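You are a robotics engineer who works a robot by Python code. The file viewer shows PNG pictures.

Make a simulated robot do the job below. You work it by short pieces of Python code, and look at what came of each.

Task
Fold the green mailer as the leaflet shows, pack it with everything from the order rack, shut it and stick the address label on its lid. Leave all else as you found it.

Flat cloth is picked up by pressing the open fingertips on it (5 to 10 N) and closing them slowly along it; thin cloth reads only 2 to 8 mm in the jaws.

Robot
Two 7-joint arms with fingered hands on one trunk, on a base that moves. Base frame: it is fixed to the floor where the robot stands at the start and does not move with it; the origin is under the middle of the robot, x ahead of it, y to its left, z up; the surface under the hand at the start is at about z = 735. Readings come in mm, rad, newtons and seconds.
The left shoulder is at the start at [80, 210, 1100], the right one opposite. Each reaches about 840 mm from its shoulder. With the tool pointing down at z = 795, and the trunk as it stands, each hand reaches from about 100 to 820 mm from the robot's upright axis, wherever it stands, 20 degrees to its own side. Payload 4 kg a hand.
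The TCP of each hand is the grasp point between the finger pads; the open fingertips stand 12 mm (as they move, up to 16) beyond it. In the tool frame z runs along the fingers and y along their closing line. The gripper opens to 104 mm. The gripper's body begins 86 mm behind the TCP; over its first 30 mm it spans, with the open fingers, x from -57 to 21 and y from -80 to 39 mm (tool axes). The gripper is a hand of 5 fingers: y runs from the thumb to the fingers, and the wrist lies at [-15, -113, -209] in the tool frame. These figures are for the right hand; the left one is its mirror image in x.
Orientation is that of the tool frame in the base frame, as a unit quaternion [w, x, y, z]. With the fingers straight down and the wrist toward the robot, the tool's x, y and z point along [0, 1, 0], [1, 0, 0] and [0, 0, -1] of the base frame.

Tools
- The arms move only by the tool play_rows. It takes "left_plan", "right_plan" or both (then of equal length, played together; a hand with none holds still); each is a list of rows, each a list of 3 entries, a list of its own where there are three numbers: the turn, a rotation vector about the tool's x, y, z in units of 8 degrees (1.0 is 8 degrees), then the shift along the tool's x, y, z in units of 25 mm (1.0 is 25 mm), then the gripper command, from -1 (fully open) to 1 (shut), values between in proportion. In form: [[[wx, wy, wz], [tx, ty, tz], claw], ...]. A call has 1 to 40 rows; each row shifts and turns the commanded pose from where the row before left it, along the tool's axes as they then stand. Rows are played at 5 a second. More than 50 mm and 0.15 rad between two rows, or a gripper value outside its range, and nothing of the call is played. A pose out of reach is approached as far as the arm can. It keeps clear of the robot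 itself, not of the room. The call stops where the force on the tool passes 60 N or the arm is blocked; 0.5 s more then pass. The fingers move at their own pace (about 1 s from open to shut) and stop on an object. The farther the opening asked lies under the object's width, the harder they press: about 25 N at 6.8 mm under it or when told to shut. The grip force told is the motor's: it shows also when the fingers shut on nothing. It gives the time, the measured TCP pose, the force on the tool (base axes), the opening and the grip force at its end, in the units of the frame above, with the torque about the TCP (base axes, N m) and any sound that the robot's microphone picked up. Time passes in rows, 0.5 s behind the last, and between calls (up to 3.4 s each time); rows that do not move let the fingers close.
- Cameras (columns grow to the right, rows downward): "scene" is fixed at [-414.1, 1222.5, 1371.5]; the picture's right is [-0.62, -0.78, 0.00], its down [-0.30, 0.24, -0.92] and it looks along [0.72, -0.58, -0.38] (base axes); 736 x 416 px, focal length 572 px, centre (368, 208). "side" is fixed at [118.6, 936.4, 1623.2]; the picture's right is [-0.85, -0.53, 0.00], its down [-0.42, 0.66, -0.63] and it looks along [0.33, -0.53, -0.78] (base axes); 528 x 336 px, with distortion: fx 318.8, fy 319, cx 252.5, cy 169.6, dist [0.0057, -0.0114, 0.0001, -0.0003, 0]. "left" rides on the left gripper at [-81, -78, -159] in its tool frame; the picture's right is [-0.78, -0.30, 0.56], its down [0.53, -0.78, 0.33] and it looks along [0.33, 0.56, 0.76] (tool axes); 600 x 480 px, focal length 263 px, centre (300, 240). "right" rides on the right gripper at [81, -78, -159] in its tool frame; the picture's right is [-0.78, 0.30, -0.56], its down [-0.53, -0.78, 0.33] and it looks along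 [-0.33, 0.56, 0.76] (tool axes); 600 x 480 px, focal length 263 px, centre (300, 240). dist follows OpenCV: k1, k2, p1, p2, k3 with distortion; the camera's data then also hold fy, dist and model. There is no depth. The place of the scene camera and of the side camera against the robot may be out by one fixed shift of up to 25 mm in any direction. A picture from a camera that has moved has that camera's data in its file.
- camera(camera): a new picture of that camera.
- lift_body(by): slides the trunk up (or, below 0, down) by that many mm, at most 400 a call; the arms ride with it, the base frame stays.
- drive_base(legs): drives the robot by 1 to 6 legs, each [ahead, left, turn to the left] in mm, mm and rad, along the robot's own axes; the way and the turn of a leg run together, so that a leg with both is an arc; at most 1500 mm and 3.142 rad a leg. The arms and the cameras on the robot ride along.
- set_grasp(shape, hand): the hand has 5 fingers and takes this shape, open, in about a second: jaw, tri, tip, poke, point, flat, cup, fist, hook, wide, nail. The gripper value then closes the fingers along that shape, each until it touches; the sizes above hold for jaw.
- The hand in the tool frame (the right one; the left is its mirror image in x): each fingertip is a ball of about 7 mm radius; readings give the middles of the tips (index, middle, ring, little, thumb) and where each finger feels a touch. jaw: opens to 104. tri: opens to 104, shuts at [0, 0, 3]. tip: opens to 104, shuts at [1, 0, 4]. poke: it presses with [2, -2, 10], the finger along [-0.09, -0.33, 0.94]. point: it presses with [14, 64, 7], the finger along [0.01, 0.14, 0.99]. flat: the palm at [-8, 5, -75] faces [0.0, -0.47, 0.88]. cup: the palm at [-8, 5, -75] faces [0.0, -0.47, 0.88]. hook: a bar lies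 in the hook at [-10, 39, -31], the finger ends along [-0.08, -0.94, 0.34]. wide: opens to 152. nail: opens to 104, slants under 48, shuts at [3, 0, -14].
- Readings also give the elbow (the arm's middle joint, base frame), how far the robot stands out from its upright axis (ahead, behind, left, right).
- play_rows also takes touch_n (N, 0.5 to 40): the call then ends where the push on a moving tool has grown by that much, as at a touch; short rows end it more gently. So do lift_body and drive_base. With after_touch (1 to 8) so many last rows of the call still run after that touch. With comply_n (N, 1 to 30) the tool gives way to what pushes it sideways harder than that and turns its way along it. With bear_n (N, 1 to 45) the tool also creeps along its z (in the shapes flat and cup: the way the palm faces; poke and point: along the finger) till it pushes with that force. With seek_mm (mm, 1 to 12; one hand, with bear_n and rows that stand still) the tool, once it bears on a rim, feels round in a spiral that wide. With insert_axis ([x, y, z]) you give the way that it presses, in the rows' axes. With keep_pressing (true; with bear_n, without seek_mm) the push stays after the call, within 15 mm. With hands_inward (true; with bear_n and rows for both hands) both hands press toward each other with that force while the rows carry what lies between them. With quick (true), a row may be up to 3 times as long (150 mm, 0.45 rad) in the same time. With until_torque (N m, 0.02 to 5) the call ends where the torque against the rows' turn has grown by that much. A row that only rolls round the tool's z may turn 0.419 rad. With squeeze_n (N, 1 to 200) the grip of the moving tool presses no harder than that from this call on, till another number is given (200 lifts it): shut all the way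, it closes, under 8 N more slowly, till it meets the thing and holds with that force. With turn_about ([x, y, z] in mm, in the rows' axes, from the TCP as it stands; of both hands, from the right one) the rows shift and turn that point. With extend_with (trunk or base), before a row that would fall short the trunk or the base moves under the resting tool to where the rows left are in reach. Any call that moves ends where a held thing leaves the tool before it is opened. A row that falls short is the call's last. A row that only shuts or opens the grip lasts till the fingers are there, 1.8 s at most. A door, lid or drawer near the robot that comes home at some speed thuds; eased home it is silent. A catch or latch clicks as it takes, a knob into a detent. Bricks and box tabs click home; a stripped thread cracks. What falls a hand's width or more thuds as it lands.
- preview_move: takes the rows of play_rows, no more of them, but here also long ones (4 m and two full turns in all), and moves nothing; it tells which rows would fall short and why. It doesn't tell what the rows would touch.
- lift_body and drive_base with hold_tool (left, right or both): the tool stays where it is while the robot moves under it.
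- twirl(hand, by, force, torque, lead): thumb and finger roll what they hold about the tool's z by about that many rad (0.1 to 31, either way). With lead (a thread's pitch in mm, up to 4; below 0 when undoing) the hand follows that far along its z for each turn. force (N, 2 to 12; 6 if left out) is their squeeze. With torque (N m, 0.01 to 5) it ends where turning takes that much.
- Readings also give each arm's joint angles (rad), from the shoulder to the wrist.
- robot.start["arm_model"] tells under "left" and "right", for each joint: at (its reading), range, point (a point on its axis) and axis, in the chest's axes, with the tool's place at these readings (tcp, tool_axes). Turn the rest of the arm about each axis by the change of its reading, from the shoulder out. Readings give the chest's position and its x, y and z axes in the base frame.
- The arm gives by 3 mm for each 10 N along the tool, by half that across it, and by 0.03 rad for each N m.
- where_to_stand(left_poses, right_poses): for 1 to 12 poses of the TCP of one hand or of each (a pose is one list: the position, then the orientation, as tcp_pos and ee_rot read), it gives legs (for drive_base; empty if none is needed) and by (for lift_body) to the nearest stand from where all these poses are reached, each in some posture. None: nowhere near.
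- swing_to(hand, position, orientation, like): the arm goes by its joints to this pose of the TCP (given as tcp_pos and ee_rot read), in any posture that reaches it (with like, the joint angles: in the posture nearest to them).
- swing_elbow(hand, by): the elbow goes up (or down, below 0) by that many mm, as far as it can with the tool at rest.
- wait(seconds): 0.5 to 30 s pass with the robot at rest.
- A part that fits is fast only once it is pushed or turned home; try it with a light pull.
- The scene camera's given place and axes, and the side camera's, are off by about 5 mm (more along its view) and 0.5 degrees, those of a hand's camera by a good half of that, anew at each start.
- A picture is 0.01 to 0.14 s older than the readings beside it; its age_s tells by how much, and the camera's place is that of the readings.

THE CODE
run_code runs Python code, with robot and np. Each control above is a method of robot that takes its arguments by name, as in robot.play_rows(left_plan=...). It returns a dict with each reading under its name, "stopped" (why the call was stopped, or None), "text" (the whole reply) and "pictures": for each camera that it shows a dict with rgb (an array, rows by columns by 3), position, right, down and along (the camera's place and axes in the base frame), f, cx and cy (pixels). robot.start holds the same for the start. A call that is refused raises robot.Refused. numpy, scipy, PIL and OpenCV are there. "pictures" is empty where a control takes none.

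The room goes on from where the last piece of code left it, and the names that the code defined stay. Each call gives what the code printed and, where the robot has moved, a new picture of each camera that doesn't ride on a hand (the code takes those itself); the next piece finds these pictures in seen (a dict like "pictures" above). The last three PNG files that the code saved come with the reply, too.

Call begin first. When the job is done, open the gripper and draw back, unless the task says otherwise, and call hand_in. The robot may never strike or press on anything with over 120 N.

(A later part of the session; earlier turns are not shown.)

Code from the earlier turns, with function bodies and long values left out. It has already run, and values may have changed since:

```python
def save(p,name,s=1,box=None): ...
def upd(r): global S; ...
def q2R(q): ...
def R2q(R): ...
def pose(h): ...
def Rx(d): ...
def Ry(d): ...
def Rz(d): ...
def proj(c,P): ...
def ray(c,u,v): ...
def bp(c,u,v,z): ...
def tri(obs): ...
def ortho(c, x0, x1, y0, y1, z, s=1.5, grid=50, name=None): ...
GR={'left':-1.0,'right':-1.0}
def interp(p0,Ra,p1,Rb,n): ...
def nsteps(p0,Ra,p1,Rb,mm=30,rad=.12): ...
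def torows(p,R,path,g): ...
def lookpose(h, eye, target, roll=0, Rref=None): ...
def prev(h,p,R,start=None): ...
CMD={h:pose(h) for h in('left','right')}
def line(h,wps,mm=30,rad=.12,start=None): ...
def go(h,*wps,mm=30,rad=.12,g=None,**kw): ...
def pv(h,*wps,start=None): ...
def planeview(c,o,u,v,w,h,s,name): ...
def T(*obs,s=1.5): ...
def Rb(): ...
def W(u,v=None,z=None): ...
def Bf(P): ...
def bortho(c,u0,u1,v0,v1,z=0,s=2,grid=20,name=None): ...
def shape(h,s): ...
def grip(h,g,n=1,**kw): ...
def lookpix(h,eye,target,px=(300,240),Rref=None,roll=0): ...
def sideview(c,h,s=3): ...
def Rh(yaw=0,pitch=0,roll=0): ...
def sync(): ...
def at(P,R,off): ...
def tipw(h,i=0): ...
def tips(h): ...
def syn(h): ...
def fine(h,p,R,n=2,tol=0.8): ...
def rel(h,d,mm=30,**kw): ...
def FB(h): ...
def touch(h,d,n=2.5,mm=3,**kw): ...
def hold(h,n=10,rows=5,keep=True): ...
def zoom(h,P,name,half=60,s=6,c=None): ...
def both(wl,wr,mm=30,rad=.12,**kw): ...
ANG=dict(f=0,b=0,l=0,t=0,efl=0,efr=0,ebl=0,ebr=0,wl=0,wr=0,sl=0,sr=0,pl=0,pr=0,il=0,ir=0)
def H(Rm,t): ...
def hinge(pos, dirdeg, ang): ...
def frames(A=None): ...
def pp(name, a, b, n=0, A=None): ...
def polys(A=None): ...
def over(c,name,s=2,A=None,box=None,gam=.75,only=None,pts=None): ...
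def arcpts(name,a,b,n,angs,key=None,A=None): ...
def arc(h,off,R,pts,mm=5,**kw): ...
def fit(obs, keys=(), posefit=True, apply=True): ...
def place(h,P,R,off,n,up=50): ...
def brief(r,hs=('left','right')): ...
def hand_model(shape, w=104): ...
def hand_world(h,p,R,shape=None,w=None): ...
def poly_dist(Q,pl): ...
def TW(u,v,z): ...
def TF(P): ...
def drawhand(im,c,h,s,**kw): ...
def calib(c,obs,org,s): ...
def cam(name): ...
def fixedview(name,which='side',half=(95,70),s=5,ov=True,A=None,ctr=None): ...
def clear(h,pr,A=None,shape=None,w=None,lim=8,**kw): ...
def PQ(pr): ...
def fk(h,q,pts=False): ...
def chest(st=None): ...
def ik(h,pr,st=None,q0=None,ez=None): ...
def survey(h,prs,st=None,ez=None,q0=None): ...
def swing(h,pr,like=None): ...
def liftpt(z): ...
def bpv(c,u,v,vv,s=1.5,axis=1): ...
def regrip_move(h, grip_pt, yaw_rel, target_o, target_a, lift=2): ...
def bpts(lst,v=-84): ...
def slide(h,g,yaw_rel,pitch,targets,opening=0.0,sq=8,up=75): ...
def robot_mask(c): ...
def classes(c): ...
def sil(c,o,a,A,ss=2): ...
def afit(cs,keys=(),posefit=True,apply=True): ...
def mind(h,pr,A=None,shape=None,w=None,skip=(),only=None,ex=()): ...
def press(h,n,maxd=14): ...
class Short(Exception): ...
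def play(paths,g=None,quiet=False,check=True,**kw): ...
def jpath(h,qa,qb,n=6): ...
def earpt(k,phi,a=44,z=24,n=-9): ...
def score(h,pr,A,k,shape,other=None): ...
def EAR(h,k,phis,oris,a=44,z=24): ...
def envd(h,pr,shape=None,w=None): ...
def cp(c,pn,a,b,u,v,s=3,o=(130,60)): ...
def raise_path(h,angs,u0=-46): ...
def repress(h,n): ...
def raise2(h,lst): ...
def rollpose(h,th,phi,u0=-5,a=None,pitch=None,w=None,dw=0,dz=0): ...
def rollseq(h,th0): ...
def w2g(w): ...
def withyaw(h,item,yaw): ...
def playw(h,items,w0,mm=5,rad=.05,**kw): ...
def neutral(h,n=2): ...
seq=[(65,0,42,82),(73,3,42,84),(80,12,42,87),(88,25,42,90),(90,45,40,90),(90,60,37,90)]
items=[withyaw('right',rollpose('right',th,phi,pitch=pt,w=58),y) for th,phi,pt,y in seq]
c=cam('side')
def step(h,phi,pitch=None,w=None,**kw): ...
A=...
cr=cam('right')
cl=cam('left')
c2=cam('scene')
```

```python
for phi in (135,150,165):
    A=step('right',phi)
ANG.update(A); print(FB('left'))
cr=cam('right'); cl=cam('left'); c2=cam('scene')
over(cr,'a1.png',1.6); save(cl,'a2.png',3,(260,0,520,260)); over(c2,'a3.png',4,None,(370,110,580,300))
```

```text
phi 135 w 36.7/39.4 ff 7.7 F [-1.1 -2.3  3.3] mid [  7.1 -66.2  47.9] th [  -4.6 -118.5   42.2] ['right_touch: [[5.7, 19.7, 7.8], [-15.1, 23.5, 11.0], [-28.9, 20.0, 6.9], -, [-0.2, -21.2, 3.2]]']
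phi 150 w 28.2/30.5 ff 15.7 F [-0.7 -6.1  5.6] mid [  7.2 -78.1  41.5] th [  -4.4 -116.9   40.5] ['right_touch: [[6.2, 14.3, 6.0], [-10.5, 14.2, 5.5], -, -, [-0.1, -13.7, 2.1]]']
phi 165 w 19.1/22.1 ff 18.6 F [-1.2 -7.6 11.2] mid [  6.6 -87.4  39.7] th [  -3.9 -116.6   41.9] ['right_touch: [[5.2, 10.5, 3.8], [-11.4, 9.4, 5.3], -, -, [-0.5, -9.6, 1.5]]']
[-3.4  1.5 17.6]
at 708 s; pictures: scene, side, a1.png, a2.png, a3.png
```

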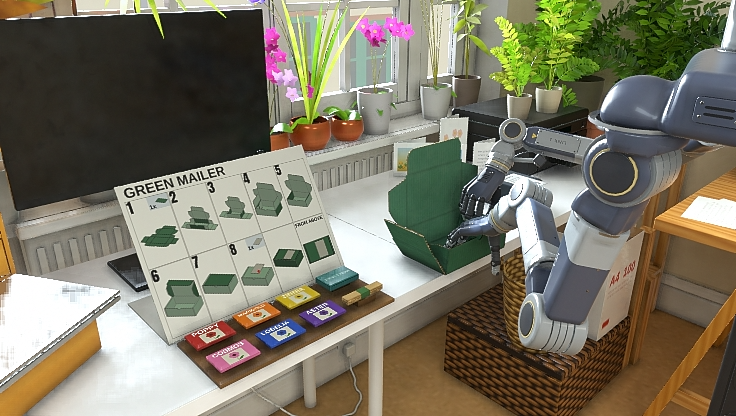

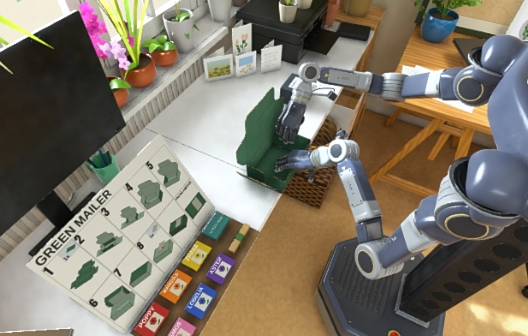

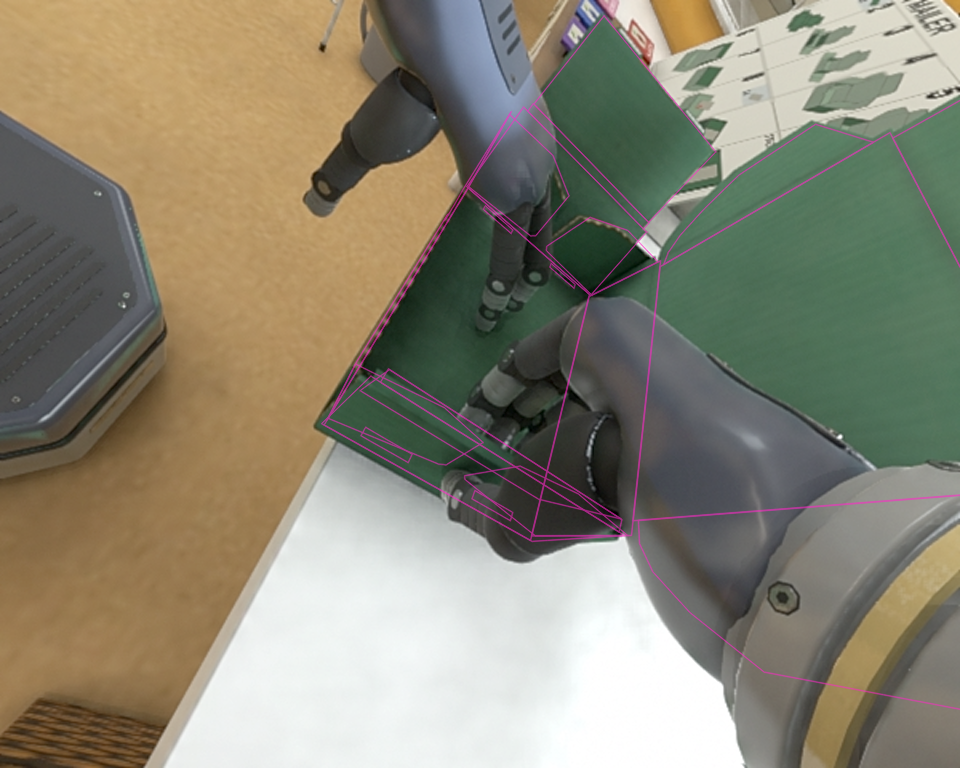

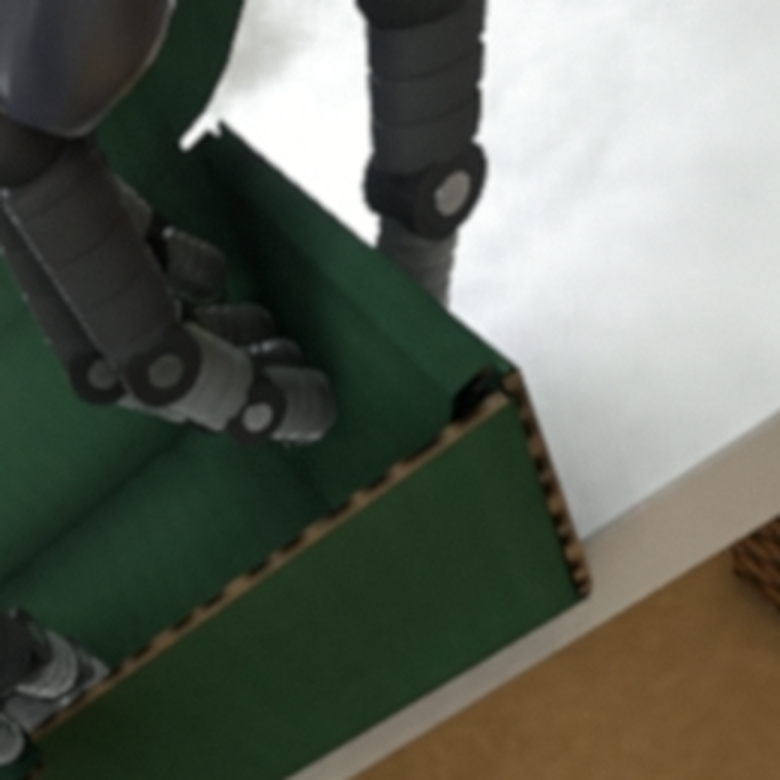

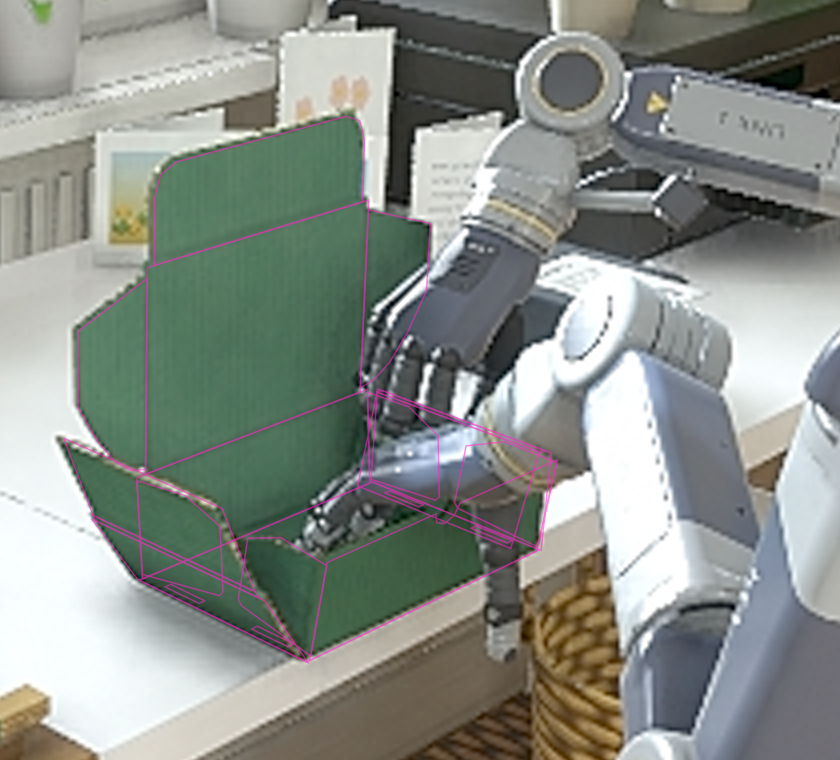

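```python
pr,ww,A=rollpose('right',90,180,dz=3)
pr=(W([-5,-105.3,39.5]),Rh(90,0))
path=line('right',[pr],mm=1.2); n=len(path); print(n)
r=play({'right':path+[path[-1]]*4},g={'right':[w2g(15)]*3+[w2g(11)]*3+[w2g(7)]}); print(r['text']); tips('right')
cl=cam('left'); save(cl,'a2.png',3,(260,0,520,260))
```

```text
4
t=712 stop= | right F=[0.9, 0.3, 0.8] w=15.5 ff=25.4
  | left_touch: [-, [9.4, 61.1, 11.1], -, -, -]
  | right_touch: [[6.1, 9.7, 4.6], [-10.2, 10.5, 5.0], [-26.7, 9.4, 0.8], -, [-0.2, -10.2, 2.2]]
  err right [ 0.8  1.6 -0.1] [ 0.002 -0.002  0.004]
t: 712.2
left_tcp_pos: [346.6, 276.4, 742.5]
left_ee_rot: [0.033, 0.691, 0.721, 0.039]
left_force: [-5.0, 0.8, 18.4]
left_mean force: [-3.93, 0.84, 18.77]
left_torque: [0.25, -1.17, 0.09]
left_width: 94.8
left_finger_force: 0.1
left_shape: jaw
left_fingertips: [[-6.3, 57.8, 2.9], [11.0, 59.0, 4.2], [27.5, 58.9, -0.3], [42.6, 56.7, -19.0], [-1.2, -58.9, 1.0]]
left_touch: [-, [9.4, 61.1, 11.1], -, -, -]
left_joint angles: [-0.023, 0.293, -0.757, 1.689, -0.311, -1.356, 0.761]
left_elbow: [8.7, 476.0, 823.6]
right_tcp_pos: [416.3, 168.9, 775.4]
right_ee_rot: [0.001, -0.022, 1.0, 0.001]
right_force: [0.9, 0.3, 0.8]
right_mean force: [0.67, -0.31, 0.14]
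right_torque: [0.05, 0.01, 0.02]
right_width: 15.5
right_finger_force: 25.4
right_shape: jaw
right_fingertips: [[6.1, 14.1, 2.6], [-9.9, 15.0, 3.2], [-27.6, 14.4, -0.1], [-43.3, 14.2, -12.4], [-0.2, -15.0, 1.9]]
right_touch: [[6.1, 9.7, 4.6], [-10.2, 10.5, 5.0], [-26.7, 9.4, 0.8], -, [-0.2, -10.2, 2.2]]
right_joint angles: [0.564, 0.955, -1.07, 1.15, -1.744, 1.428, 1.97]
right_elbow: [177.3, -87.0, 934.7]
right joints allow a turn about the tool's z of: [0.873, -5.411]
trunk travel left (down, up): [-490.0, 350.0]
robot x, y, heading: [-123.1, 240.6, 0.072]
stands out: [596.0, 270.0, 288.0, 428.0]
chest position: [-123.4, 242.5, 1116.1]
chest axes: [[0.997, 0.078, -0.0001], [-0.078, 0.997, 0.0004], [0.0001, -0.0004, 1.0]]
right tips B: [[-10.3, -89.7, 36.8], [5.7, -88.7, 36.2], [23.4, -89.2, 39.6], [39.1, -89.4, 51.9], [-3.9, -118.7, 37.5]] elbow [177.3, -87.0, 934.7] q [0.564, 0.955, -1.07, 1.15, -1.744, 1.428, 1.97]
at 712 s; pictures: scene, side, a2.png
```

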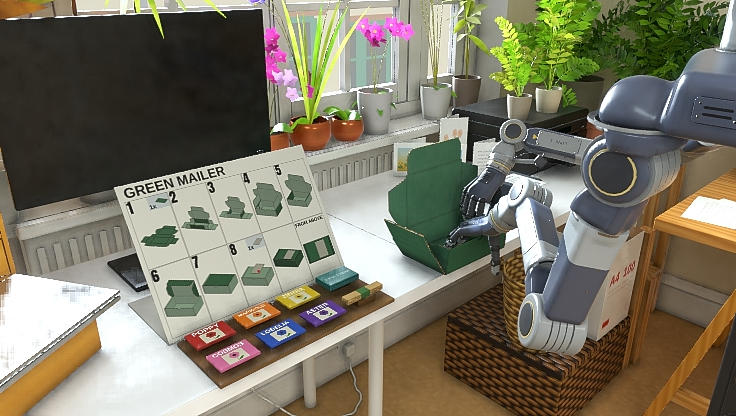

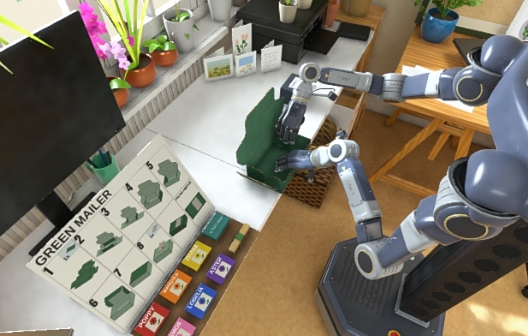

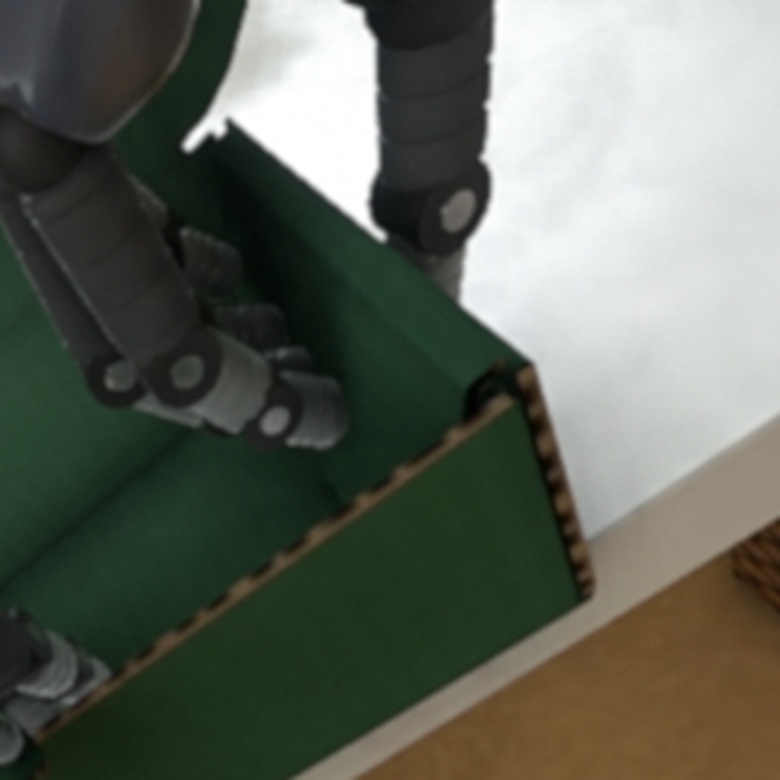

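```python
syn('left'); rel('left',[0,0,10],mm=4,quiet=True); rel('left',[0,0,65],mm=15,quiet=True)
shape('left','fist')
tgt=(W([-5,35,62]),Rh(-35,0))
print(clear('left',tgt,None,'fist',lim=25,other=(*pose('right'),'jaw',15)))
go('left',(W([-30,25,85]),Rh(-20,0)),tgt,mm=15)
cl=cam('left'); over(cl,'a1.png',1.6)
uv=proj(cl,W([0,-95,25])); print(uv)
save(cl,'a2.png',4,(int(uv[0]-110),max(0,int(uv[1]-110)),int(uv[0]+110),int(uv[1]+110)))
```

```text
Traceback (most recent call last):
  File "code37", line 5, in clear
    s=_clear(h,pr,A,shape,w,lim,**kw); lb,P,r=hand_world(h,*pr,shape,w); Pt=TF(P)
  File "code34", line 54, in clear
    lb,P,r=hand_world(h,*pr,shape,w); Pb=Bf(P); out=[]
           ~~~~~~~~~~^^^^^^^^^^^^^^^
  File "code34", line 42, in hand_world
    lb,M=hand_model(shape or S[h+'_shape'],S[h+'_width'] if w is None else w); P=M[:,:3]*([-1,1,1] if h=='left' else 1)
         ~~~~~~~~~~^^^^^^^^^^^^^^^^^^^^^^^^^^^^^^^^^^^^^^^^^^^^^^^^^^^^^^^^^^
  File "code34", line 35, in hand_model
    for n,m,f in zip(('index','middle','ring','little'),MCP,F): cap(n,[m]+list(f),[11.5,9.5,8.7,7.5])
                                                                          ~~~~^^^
TypeError: 'NoneType' object is not iterable
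at 719 s; pictures: scene, side
```

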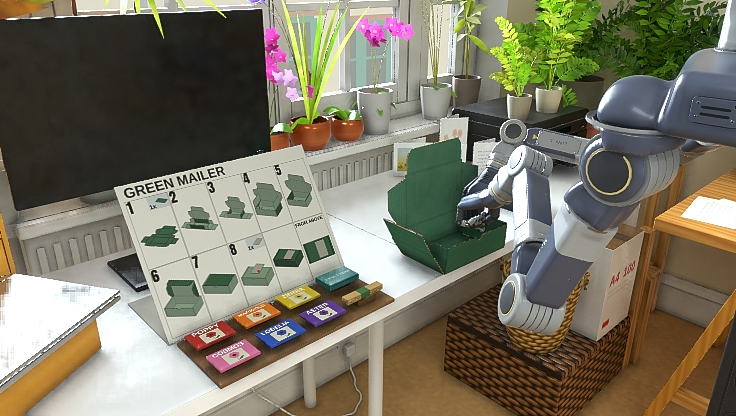

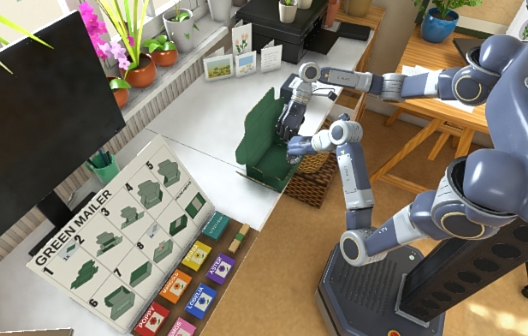

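```python
tgt=(W([-5,35,62]),Rh(-35,0))
print(clear('left',tgt,None,'poke',lim=25,other=(*pose('right'),'jaw',15)))
go('left',(W([-30,25,85]),Rh(-20,0)),tgt,mm=15)
cl=cam('left'); over(cl,'a1.png',1.6)
uv=proj(cl,W([0,-95,25])); print(uv)
save(cl,'a2.png',4,(int(uv[0]-110),max(0,int(uv[1]-110)),int(uv[0]+110),int(uv[1]+110)))
```

```text
l/palm:25
t=721 stop= | left F=[-0.3, -0.2, 0.6] w=96.1 ff=0.1
  | right_touch: [[6.0, 8.9, 4.7], [-11.0, 8.1, 3.8], [-26.7, 6.8, -0.1], -, [0.0, -8.0, 2.3]]
  err left [  1.3   0.1 -17. ] [-0.009  0.054 -0.005]
[385.00012057 148.66957466]
at 721 s; pictures: scene, side, a1.png, a2.png
```

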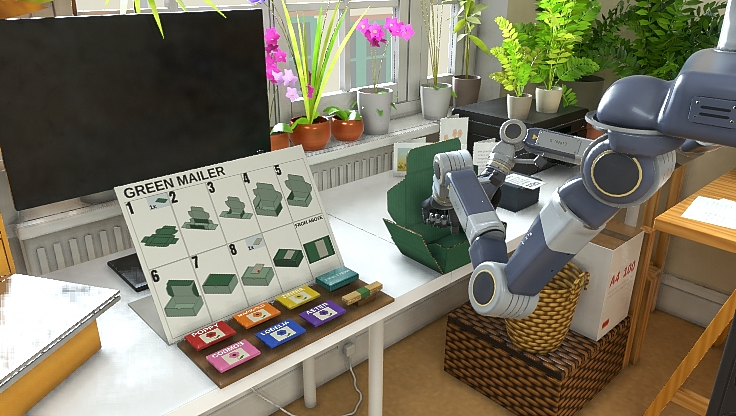

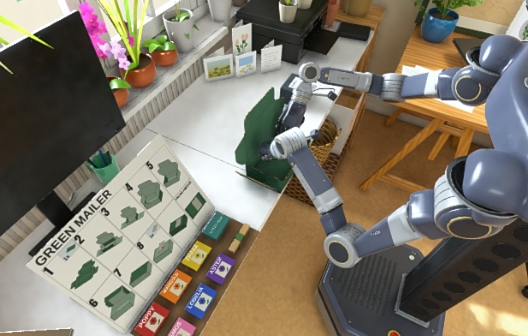

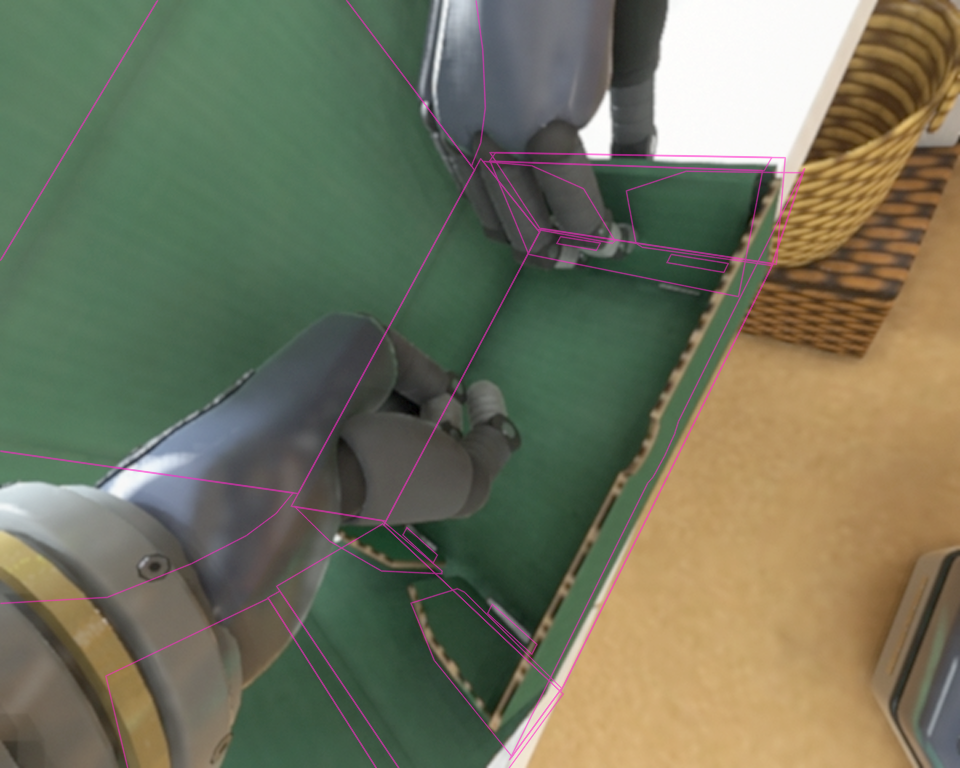

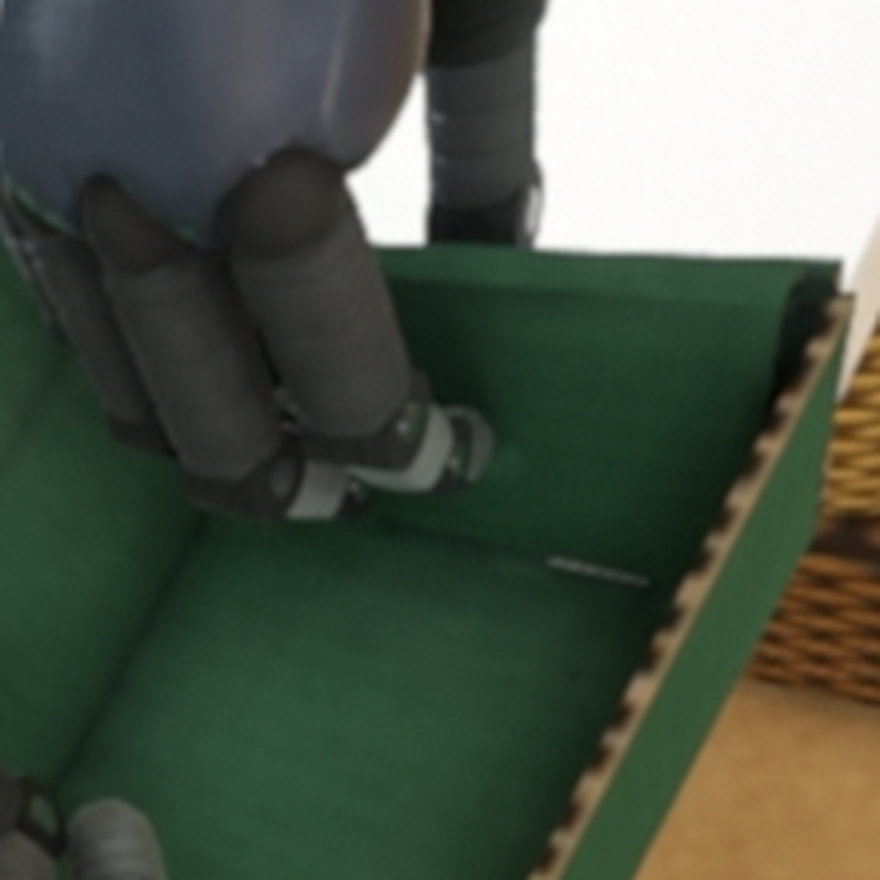

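```python
r=upd(robot.wait(seconds=0.5)); brief(r); tips('left'); tips('right'); print(np.round(pose('left')[0]-CMD['left'][0],1))
for z in (17,):
    for w,v,phi in ((28,-97,160),(10,-105,180)):
        print(z,w,clear('right',(W([-3,v,z]),Rh(90,0)),{'sr':90,'pr':phi/2,'ir':phi/2},'jaw',w,lim=12))
syn('right')
pr=(W([-4,-98.5,39]),Rh(90,0))
path=line('right',[pr],mm=2); 
r=play({'right':path+[path[-1]]*2},g={'right':[w2g(18)]*2+[w2g(22)]*2+[w2g(27)]}); tips('right')
r=go('right',(W([-3,-97.5,17]),Rh(90,0)),mm=3); tips('right')
cl=cam('left'); over(cl,'a1.png',1.6)
uv=proj(cl,W([0,-95,25]))
save(cl,'a2.png',4,(int(uv[0]-110),max(0,int(uv[1]-110)),int(uv[0]+110),int(uv[1]+110)))
```

```text
t=721 stop= | left F=[-0.6, 0.0, -0.9] w=96.1 ff=0.1 | right F=[0.4, -0.8, 2.6] w=15.0 ff=24.8
  | right_touch: [[5.9, 7.2, 3.1], [-11.7, 8.4, 3.8], [-27.4, 7.4, 0.0], -, [-0.2, -8.0, 1.8]]
left tips B: [[-8.5, 32.6, 103.2], [0.2, 46.8, 101.9], [5.6, 61.0, 107.5], [12.7, 70.8, 110.8], [0.4, 7.5, 63.9]] elbow [91.5, 506.0, 859.1] q [0.131, 0.609, -0.593, 1.471, 0.461, -1.374, -0.112]
right tips B: [[-10.0, -93.1, 35.5], [6.6, -90.8, 37.5], [22.6, -92.9, 40.4], [39.0, -90.5, 51.9], [-3.6, -117.5, 37.7]] elbow [176.1, -87.8, 934.7] q [0.571, 0.953, -1.072, 1.161, -1.745, 1.429, 1.974]
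[  1.2  -0.4 -17.1]
17 28 ir/middle:-3 sr/thumb:2 base/middle:3 TABLE/middle:6 efr/thumb:10
17 10 ebr/middle:-2 efr/index:-1 ir/ring:0 sr/thumb:1 base/middle:3 TABLE/middle:6 pr/little:6
t=724 stop= | right F=[-0.7, -0.1, -0.4] w=26.7 ff=0.1
  err right [-0.2  0.7  0.7] [-0.004  0.006 -0.002]
right tips B: [[-10.5, -77.6, 36.0], [7.1, -78.3, 35.6], [22.8, -76.6, 39.2], [39.4, -74.7, 51.4], [-4.1, -119.1, 37.0]] elbow [177.1, -86.5, 936.5] q [0.555, 0.955, -1.075, 1.161, -1.751, 1.422, 1.997]
t=726 stop= | right F=[-0.8, -0.3, 1.0] w=26.7 ff=0.0
  err right [ 0.4  0.4 -0.8] [-0.004  0.006 -0.002]
right tips B: [[-8.9, -76.9, 12.5], [8.7, -77.5, 12.1], [24.5, -75.9, 15.7], [41.0, -73.9, 27.9], [-2.5, -118.4, 13.5]] elbow [174.5, -82.2, 929.2] q [0.545, 0.927, -1.089, 1.119, -1.763, 1.384, 1.955]
at 726 s; pictures: scene, side, a1.png, a2.png
```

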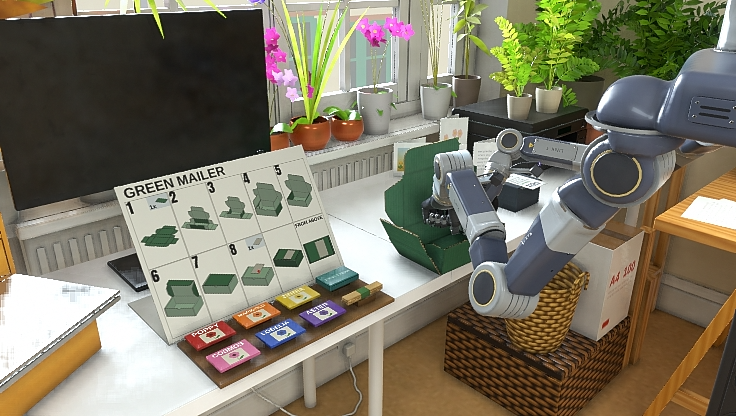

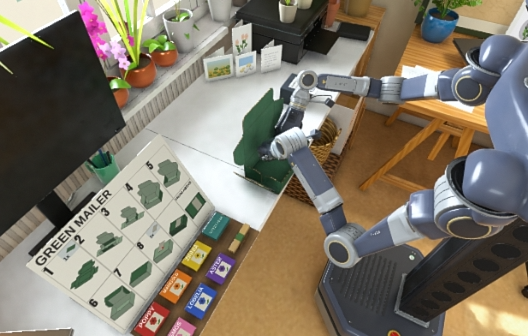

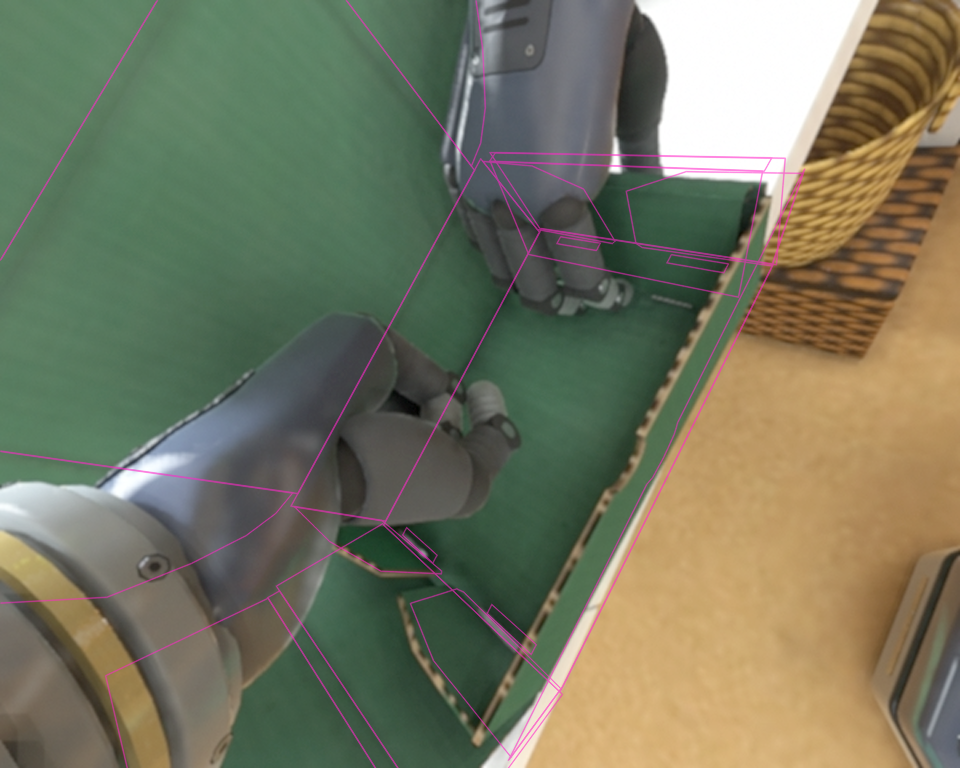

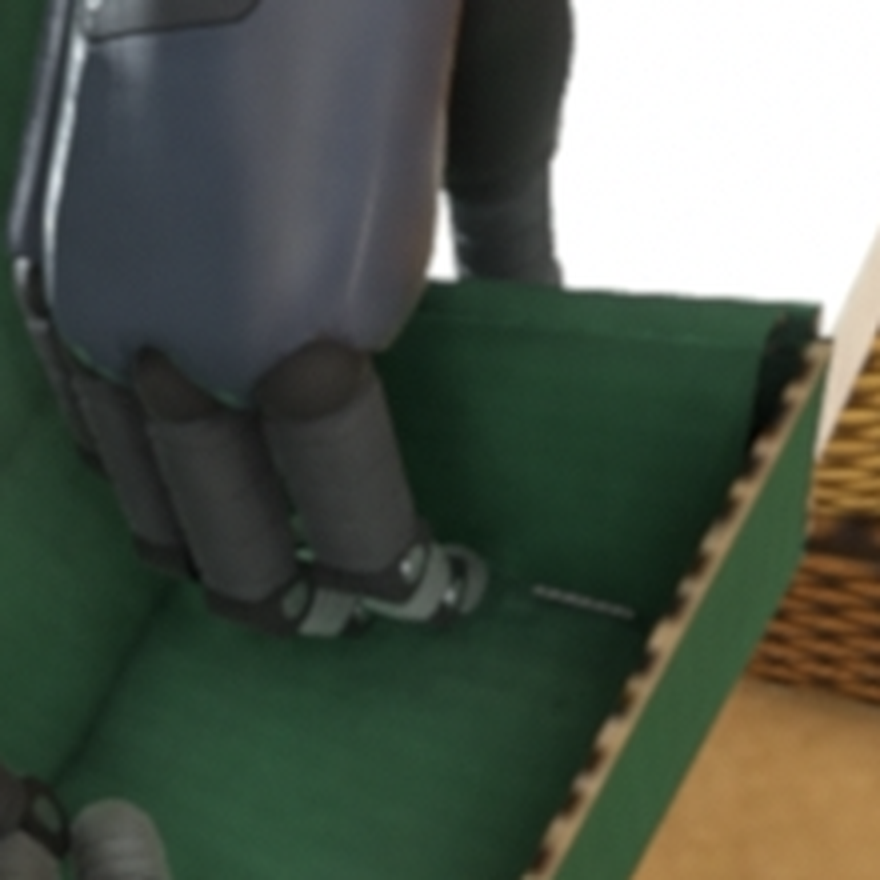

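```python
syn('left')
c=cam('side'); c2=cam('scene'); cr=cam('right'); cl=cam('left')
ANG.update(pr=85,ir=85)
afit([c,c2,cr,cl],['sl','l'])
over(cr,'a1.png',1.6); over(cl,'a2.png',1.6)
for u,v in [(652,297),(691,306),(404,535),(428,559),(483,612),(522,651)]:
    print(np.round(Bf(bp(cl,u/1.6,v/1.6,738)),1))
tips('right')
```

```text
Traceback (most recent call last):
  File "code64", line 15, in classes
    g=(h>118)&(h<170)&(s>.24)&(v>.07); rm=robot_mask(c)
                                          ~~~~~~~~~~^^^
  File "code64", line 6, in robot_mask
    lb,P,r=hand_world(h,*pose(h)); keep=np.linalg.norm(P-c['position'],axis=1)>r+25; keep&=~((lb=='camera')&(np.linalg.norm(P-c['position'],axis=1)<90)); P=P[keep]; r=r[keep]+3
           ~~~~~~~~~~^^^^^^^^^^^^
  File "code34", line 42, in hand_world
    lb,M=hand_model(shape or S[h+'_shape'],S[h+'_width'] if w is None else w); P=M[:,:3]*([-1,1,1] if h=='left' else 1)
         ~~~~~~~~~~^^^^^^^^^^^^^^^^^^^^^^^^^^^^^^^^^^^^^^^^^^^^^^^^^^^^^^^^^^
  File "code34", line 35, in hand_model
    for n,m,f in zip(('index','middle','ring','little'),MCP,F): cap(n,[m]+list(f),[11.5,9.5,8.7,7.5])
                                                                          ~~~~^^^
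TypeError: 'NoneType' object is not iterable
at 726 s; pictures: none, as the robot has not moved
```

```python
_hm=hand_model
def hand_model(shape,w):
    return _hm({'fist':'poke','wide':'jaw','tip':'tri','nail':'tri'}.get(shape,shape) if shape in('fist',) else shape,w)
afit([c,c2,cr,cl],['sl','l'])
over(cr,'a1.png',1.6); over(cl,'a2.png',1.6)
for u,v in [(652,297),(691,306),(404,535),(428,559),(483,612),(522,651)]:
    print(np.round(Bf(bp(cl,u/1.6,v/1.6,738)),1))
tips('right')
```

```text
afit shift [8.2 5.2 0. ] {'sl': 53.1, 'l': 5.7} cost 14568->6488
box in table frame [-112.6   13.6    0. ] yaw 2.3
[-30.4 -83.9   2. ]
[-50.3 -83.9   2. ]
[40.  98.2  2. ]
[17. 99.  2.]
[-26.8  99.7   2. ]
[-52.7 100.6   2. ]
right tips B: [[-17.1, -82.1, 12.5], [0.5, -82.7, 12.1], [16.3, -81.1, 15.7], [32.8, -79.1, 27.9], [-10.7, -123.6, 13.5]] elbow [174.5, -82.2, 929.2] q [0.545, 0.927, -1.089, 1.119, -1.763, 1.384, 1.955]
at 726 s; pictures: a1.png, a2.png
```

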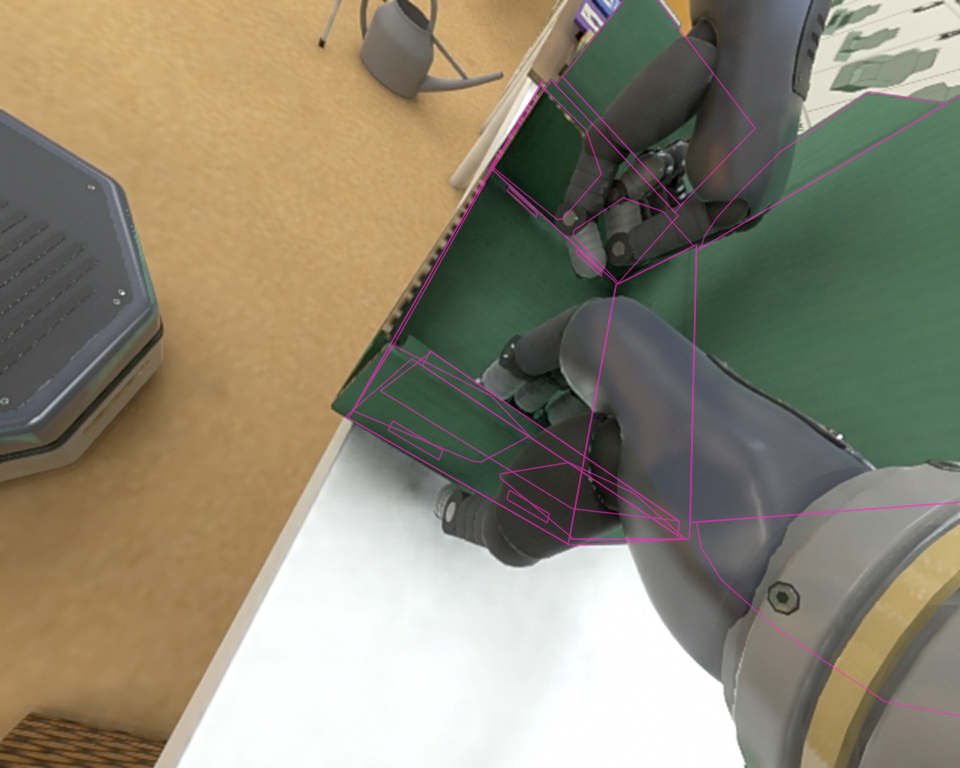

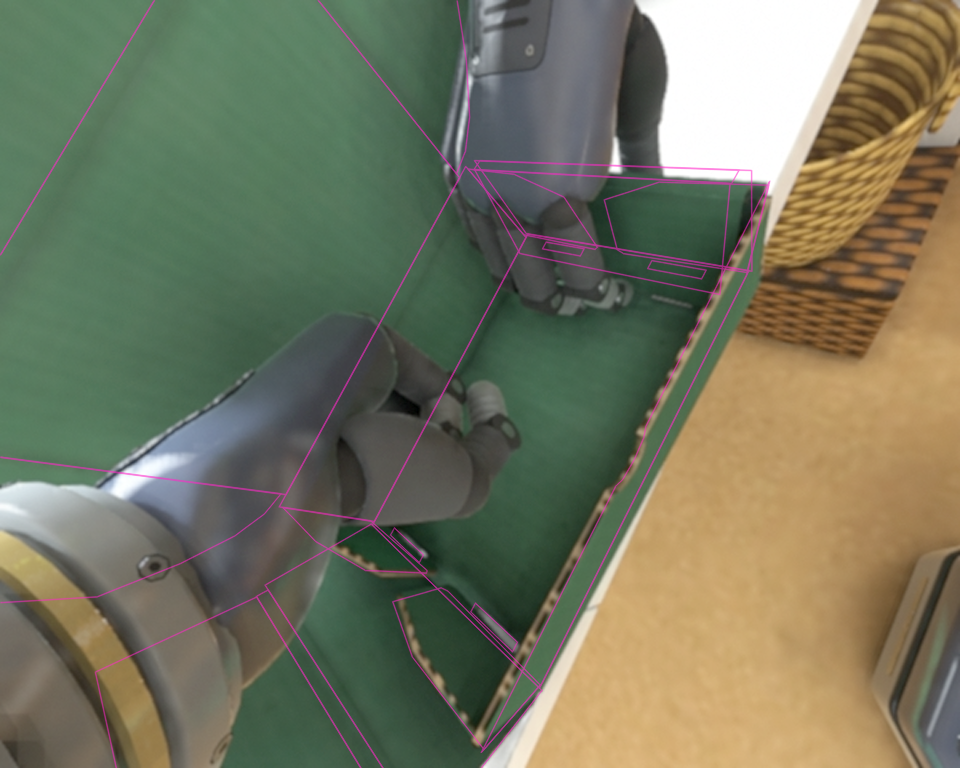

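```python
syn('right')
pr=(W([-6,-103.5,17.5]),Rh(90,0))
go('right',pr,mm=2,quiet=True)
for w in (21,16,11,5):
    r=grip('right',w2g(w),2)
    print(w,r['right_width'],r['right_finger_force'],FB('right'),[l for l in r['text'].split('\n') if not l.startswith(('t:','left','right_t','right_e','right_f','right_w','right_s','right_j','right_m','trunk','robot x','stands','chest','right joints')) or 'touch' in l])
cl=cam('left'); uv=proj(cl,W([0,-95,25]))
save(cl,'a2.png',4,(int(uv[0]-110),max(0,int(uv[1]-110)),int(uv[0]+110),int(uv[1]+110))); tips('right')
```

```text
21 20.2 3.9 [-0.2  0.2 -0.1] ['right_touch: [[5.3, 12.1, 4.6], [-12.2, 10.0, 3.5], [-26.7, 8.8, 0.5], -, [0.3, -7.8, 3.1]]']
16 16.7 6.0 [0.6 0.1 0.4] ['right_touch: [[5.8, 8.4, 3.6], [-11.6, 9.2, 4.1], [-26.4, 6.7, 0.2], -, [-0.4, -7.1, 1.8]]']
11 11.8 11.4 [0.2 0.4 0.7] ['right_touch: [[6.2, 6.5, 2.3], [-10.7, 5.1, 2.3], [-27.1, 5.2, 0.7], -, [-0.3, -3.5, 1.1]]']
5 7.7 15.3 [-0.3 -0.4  0. ] ['right_touch: [[7.7, 6.5, 4.2], [-10.2, 4.9, 3.1], [-26.6, 3.8, -1.3], [-41.6, 4.3, -12.0], [0.0, -3.4, 2.0]]']
right tips B: [[-11.8, -91.9, 13.3], [5.6, -93.1, 14.3], [21.7, -93.4, 18.9], [38.3, -94.2, 29.1], [-4.2, -112.9, 15.5]] elbow [175.6, -80.8, 928.3] q [0.534, 0.939, -1.079, 1.087, -1.749, 1.382, 1.934]
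at 731 s; pictures: scene, side, a2.png
```

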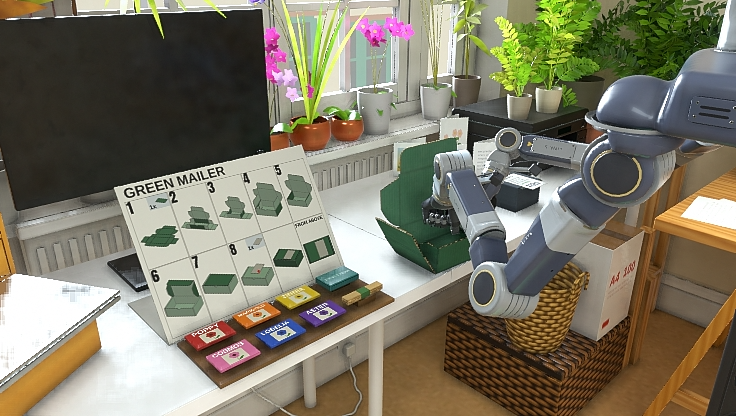

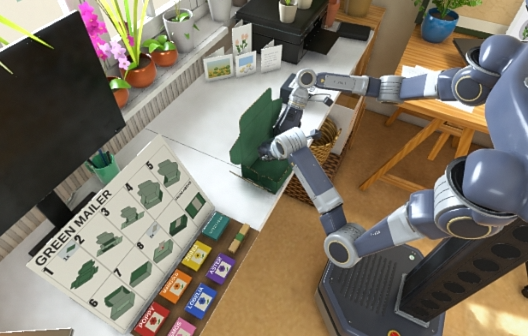

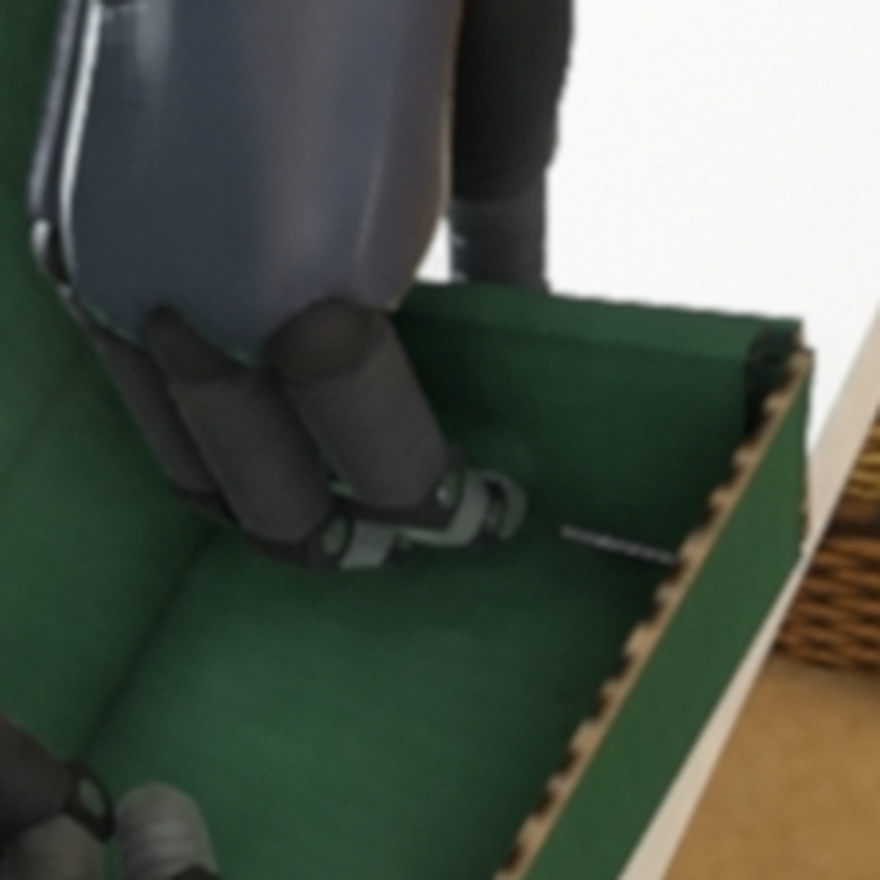

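```python
print(r['text']); print(r.keys())
r=grip('right',1.0,3); print(r['text'])
cl=cam('left'); uv=proj(cl,W([0,-95,25]))
save(cl,'a2.png',4,(int(uv[0]-110),max(0,int(uv[1]-110)),int(uv[0]+110),int(uv[1]+110))); tips('right')
```

```text
t: 730.6
left_tcp_pos: [411.2, 307.2, 780.8]
left_ee_rot: [-0.01, 0.878, 0.477, -0.025]
left_force: [-0.1, 1.0, -0.4]
left_mean force: [-0.21, -0.14, -0.06]
left_torque: [0.0, 0.02, -0.02]
left_width: 96.1
left_finger_force: 0.0
left_shape: fist
left_fingertips: [[-6.5, -5.1, -57.9], [10.2, -6.1, -57.2], [24.7, -10.1, -63.2], [36.6, -10.1, -66.9], [-20.4, 18.3, -19.0]]
left_joint angles: [0.131, 0.609, -0.593, 1.471, 0.461, -1.374, -0.112]
left_elbow: [91.5, 506.0, 859.1]
right_tcp_pos: [423.8, 174.7, 753.2]
right_ee_rot: [0.001, -0.019, 1.0, 0.001]
right_force: [-0.3, -0.4, 0.0]
right_mean force: [0.11, -0.06, -0.2]
right_torque: [0.03, 0.0, -0.02]
right_width: 7.7
right_finger_force: 15.3
right_shape: jaw
right_fingertips: [[7.2, 11.5, 3.9], [-10.2, 10.4, 2.9], [-26.3, 10.1, -1.6], [-42.9, 9.4, -11.8], [-0.4, -9.5, 1.7]]
right_touch: [[7.7, 6.5, 4.2], [-10.2, 4.9, 3.1], [-26.6, 3.8, -1.3], [-41.6, 4.3, -12.0], [0.0, -3.4, 2.0]]
right_joint angles: [0.534, 0.939, -1.079, 1.087, -1.749, 1.382, 1.934]
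right_elbow: [175.6, -80.8, 928.3]
right joints allow a turn about the tool's z of: [0.873, -1.396]
trunk travel left (down, up): [-490.0, 350.0]
robot x, y, heading: [-123.1, 240.6, 0.072]
stands out: [604.0, 270.0, 305.0, 421.0]
chest position: [-120.9, 244.3, 1115.8]
chest axes: [[0.997, 0.078, -0.003], [-0.078, 0.997, 0.0004], [0.003, -0.0002, 1.0]]
dict_keys(['stopped', 'text', 't', 'left_tcp_pos', 'left_ee_rot', 'left_force', 'left_mean force', 'left_torque', 'left_width', 'left_finger_force', 'left_shape', 'left_fingertips', 'left_joint angles', 'left_elbow', 'right_tcp_pos', 'right_ee_rot', 'right_force', 'right_mean force', 'right_torque', 'right_width', 'right_finger_force', 'right_shape', 'right_fingertips', 'right_touch', 'right_joint angles', 'right_elbow', "right joints allow a turn about the tool's z of", 'trunk travel left (down, up)', 'robot x, y, heading', 'stands out', 'chest position', 'chest axes', 'pictures'])
t: 731.6
left_tcp_pos: [411.2, 307.2, 780.7]
left_ee_rot: [-0.01, 0.878, 0.477, -0.025]
left_force: [0.8, -0.4, 0.9]
left_mean force: [-0.02, -0.04, -0.12]
left_torque: [0.03, -0.02, 0.0]
left_width: 96.1
left_finger_force: 0.1
left_shape: fist
left_fingertips: [[-6.5, -5.1, -57.9], [10.2, -6.1, -57.2], [24.7, -10.1, -63.2], [36.6, -10.1, -66.9], [-20.4, 18.3, -19.0]]
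left_joint angles: [0.131, 0.609, -0.593, 1.471, 0.461, -1.374, -0.112]
left_elbow: [91.5, 506.0, 859.1]
right_tcp_pos: [423.9, 174.6, 753.2]
right_ee_rot: [0.001, -0.019, 1.0, 0.001]
right_force: [-0.2, -0.1, -0.8]
right_mean force: [-0.11, 0.06, 0.07]
right_torque: [0.0, 0.0, 0.02]
right_width: 5.9
right_finger_force: 24.6
right_shape: jaw
right_fingertips: [[6.9, 10.4, 3.4], [-11.4, 8.7, 3.3], [-27.9, 7.8, -0.9], [-42.3, 5.9, -12.5], [0.6, -9.0, 0.7]]
right_touch: [[7.9, 6.2, 4.1], [-10.7, 4.2, 2.3], [-26.4, 2.6, -0.1], [-42.0, 1.6, -12.1], [0.0, -4.0, 2.2]]
right_joint angles: [0.534, 0.939, -1.077, 1.087, -1.749, 1.382, 1.934]
right_elbow: [178.0, -77.2, 930.9]
right joints allow a turn about the tool's z of: [0.873, -1.396]
trunk travel left (down, up): [-490.0, 350.0]
robot x, y, heading: [-123.1, 240.6, 0.072]
stands out: [604.0, 270.0, 305.0, 421.0]
chest position: [-120.9, 244.3, 1115.8]
chest axes: [[0.997, 0.0779, -0.003], [-0.0779, 0.997, 0.0004], [0.0031, -0.0002, 1.0]]
right tips B: [[-11.4, -93.1, 13.8], [6.9, -94.9, 13.9], [23.4, -95.8, 18.2], [37.8, -97.8, 29.8], [-5.2, -112.5, 16.5]] elbow [178.0, -77.2, 930.9] q [0.534, 0.939, -1.077, 1.087, -1.749, 1.382, 1.934]
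at 732 s; pictures: scene, side, a2.png
```

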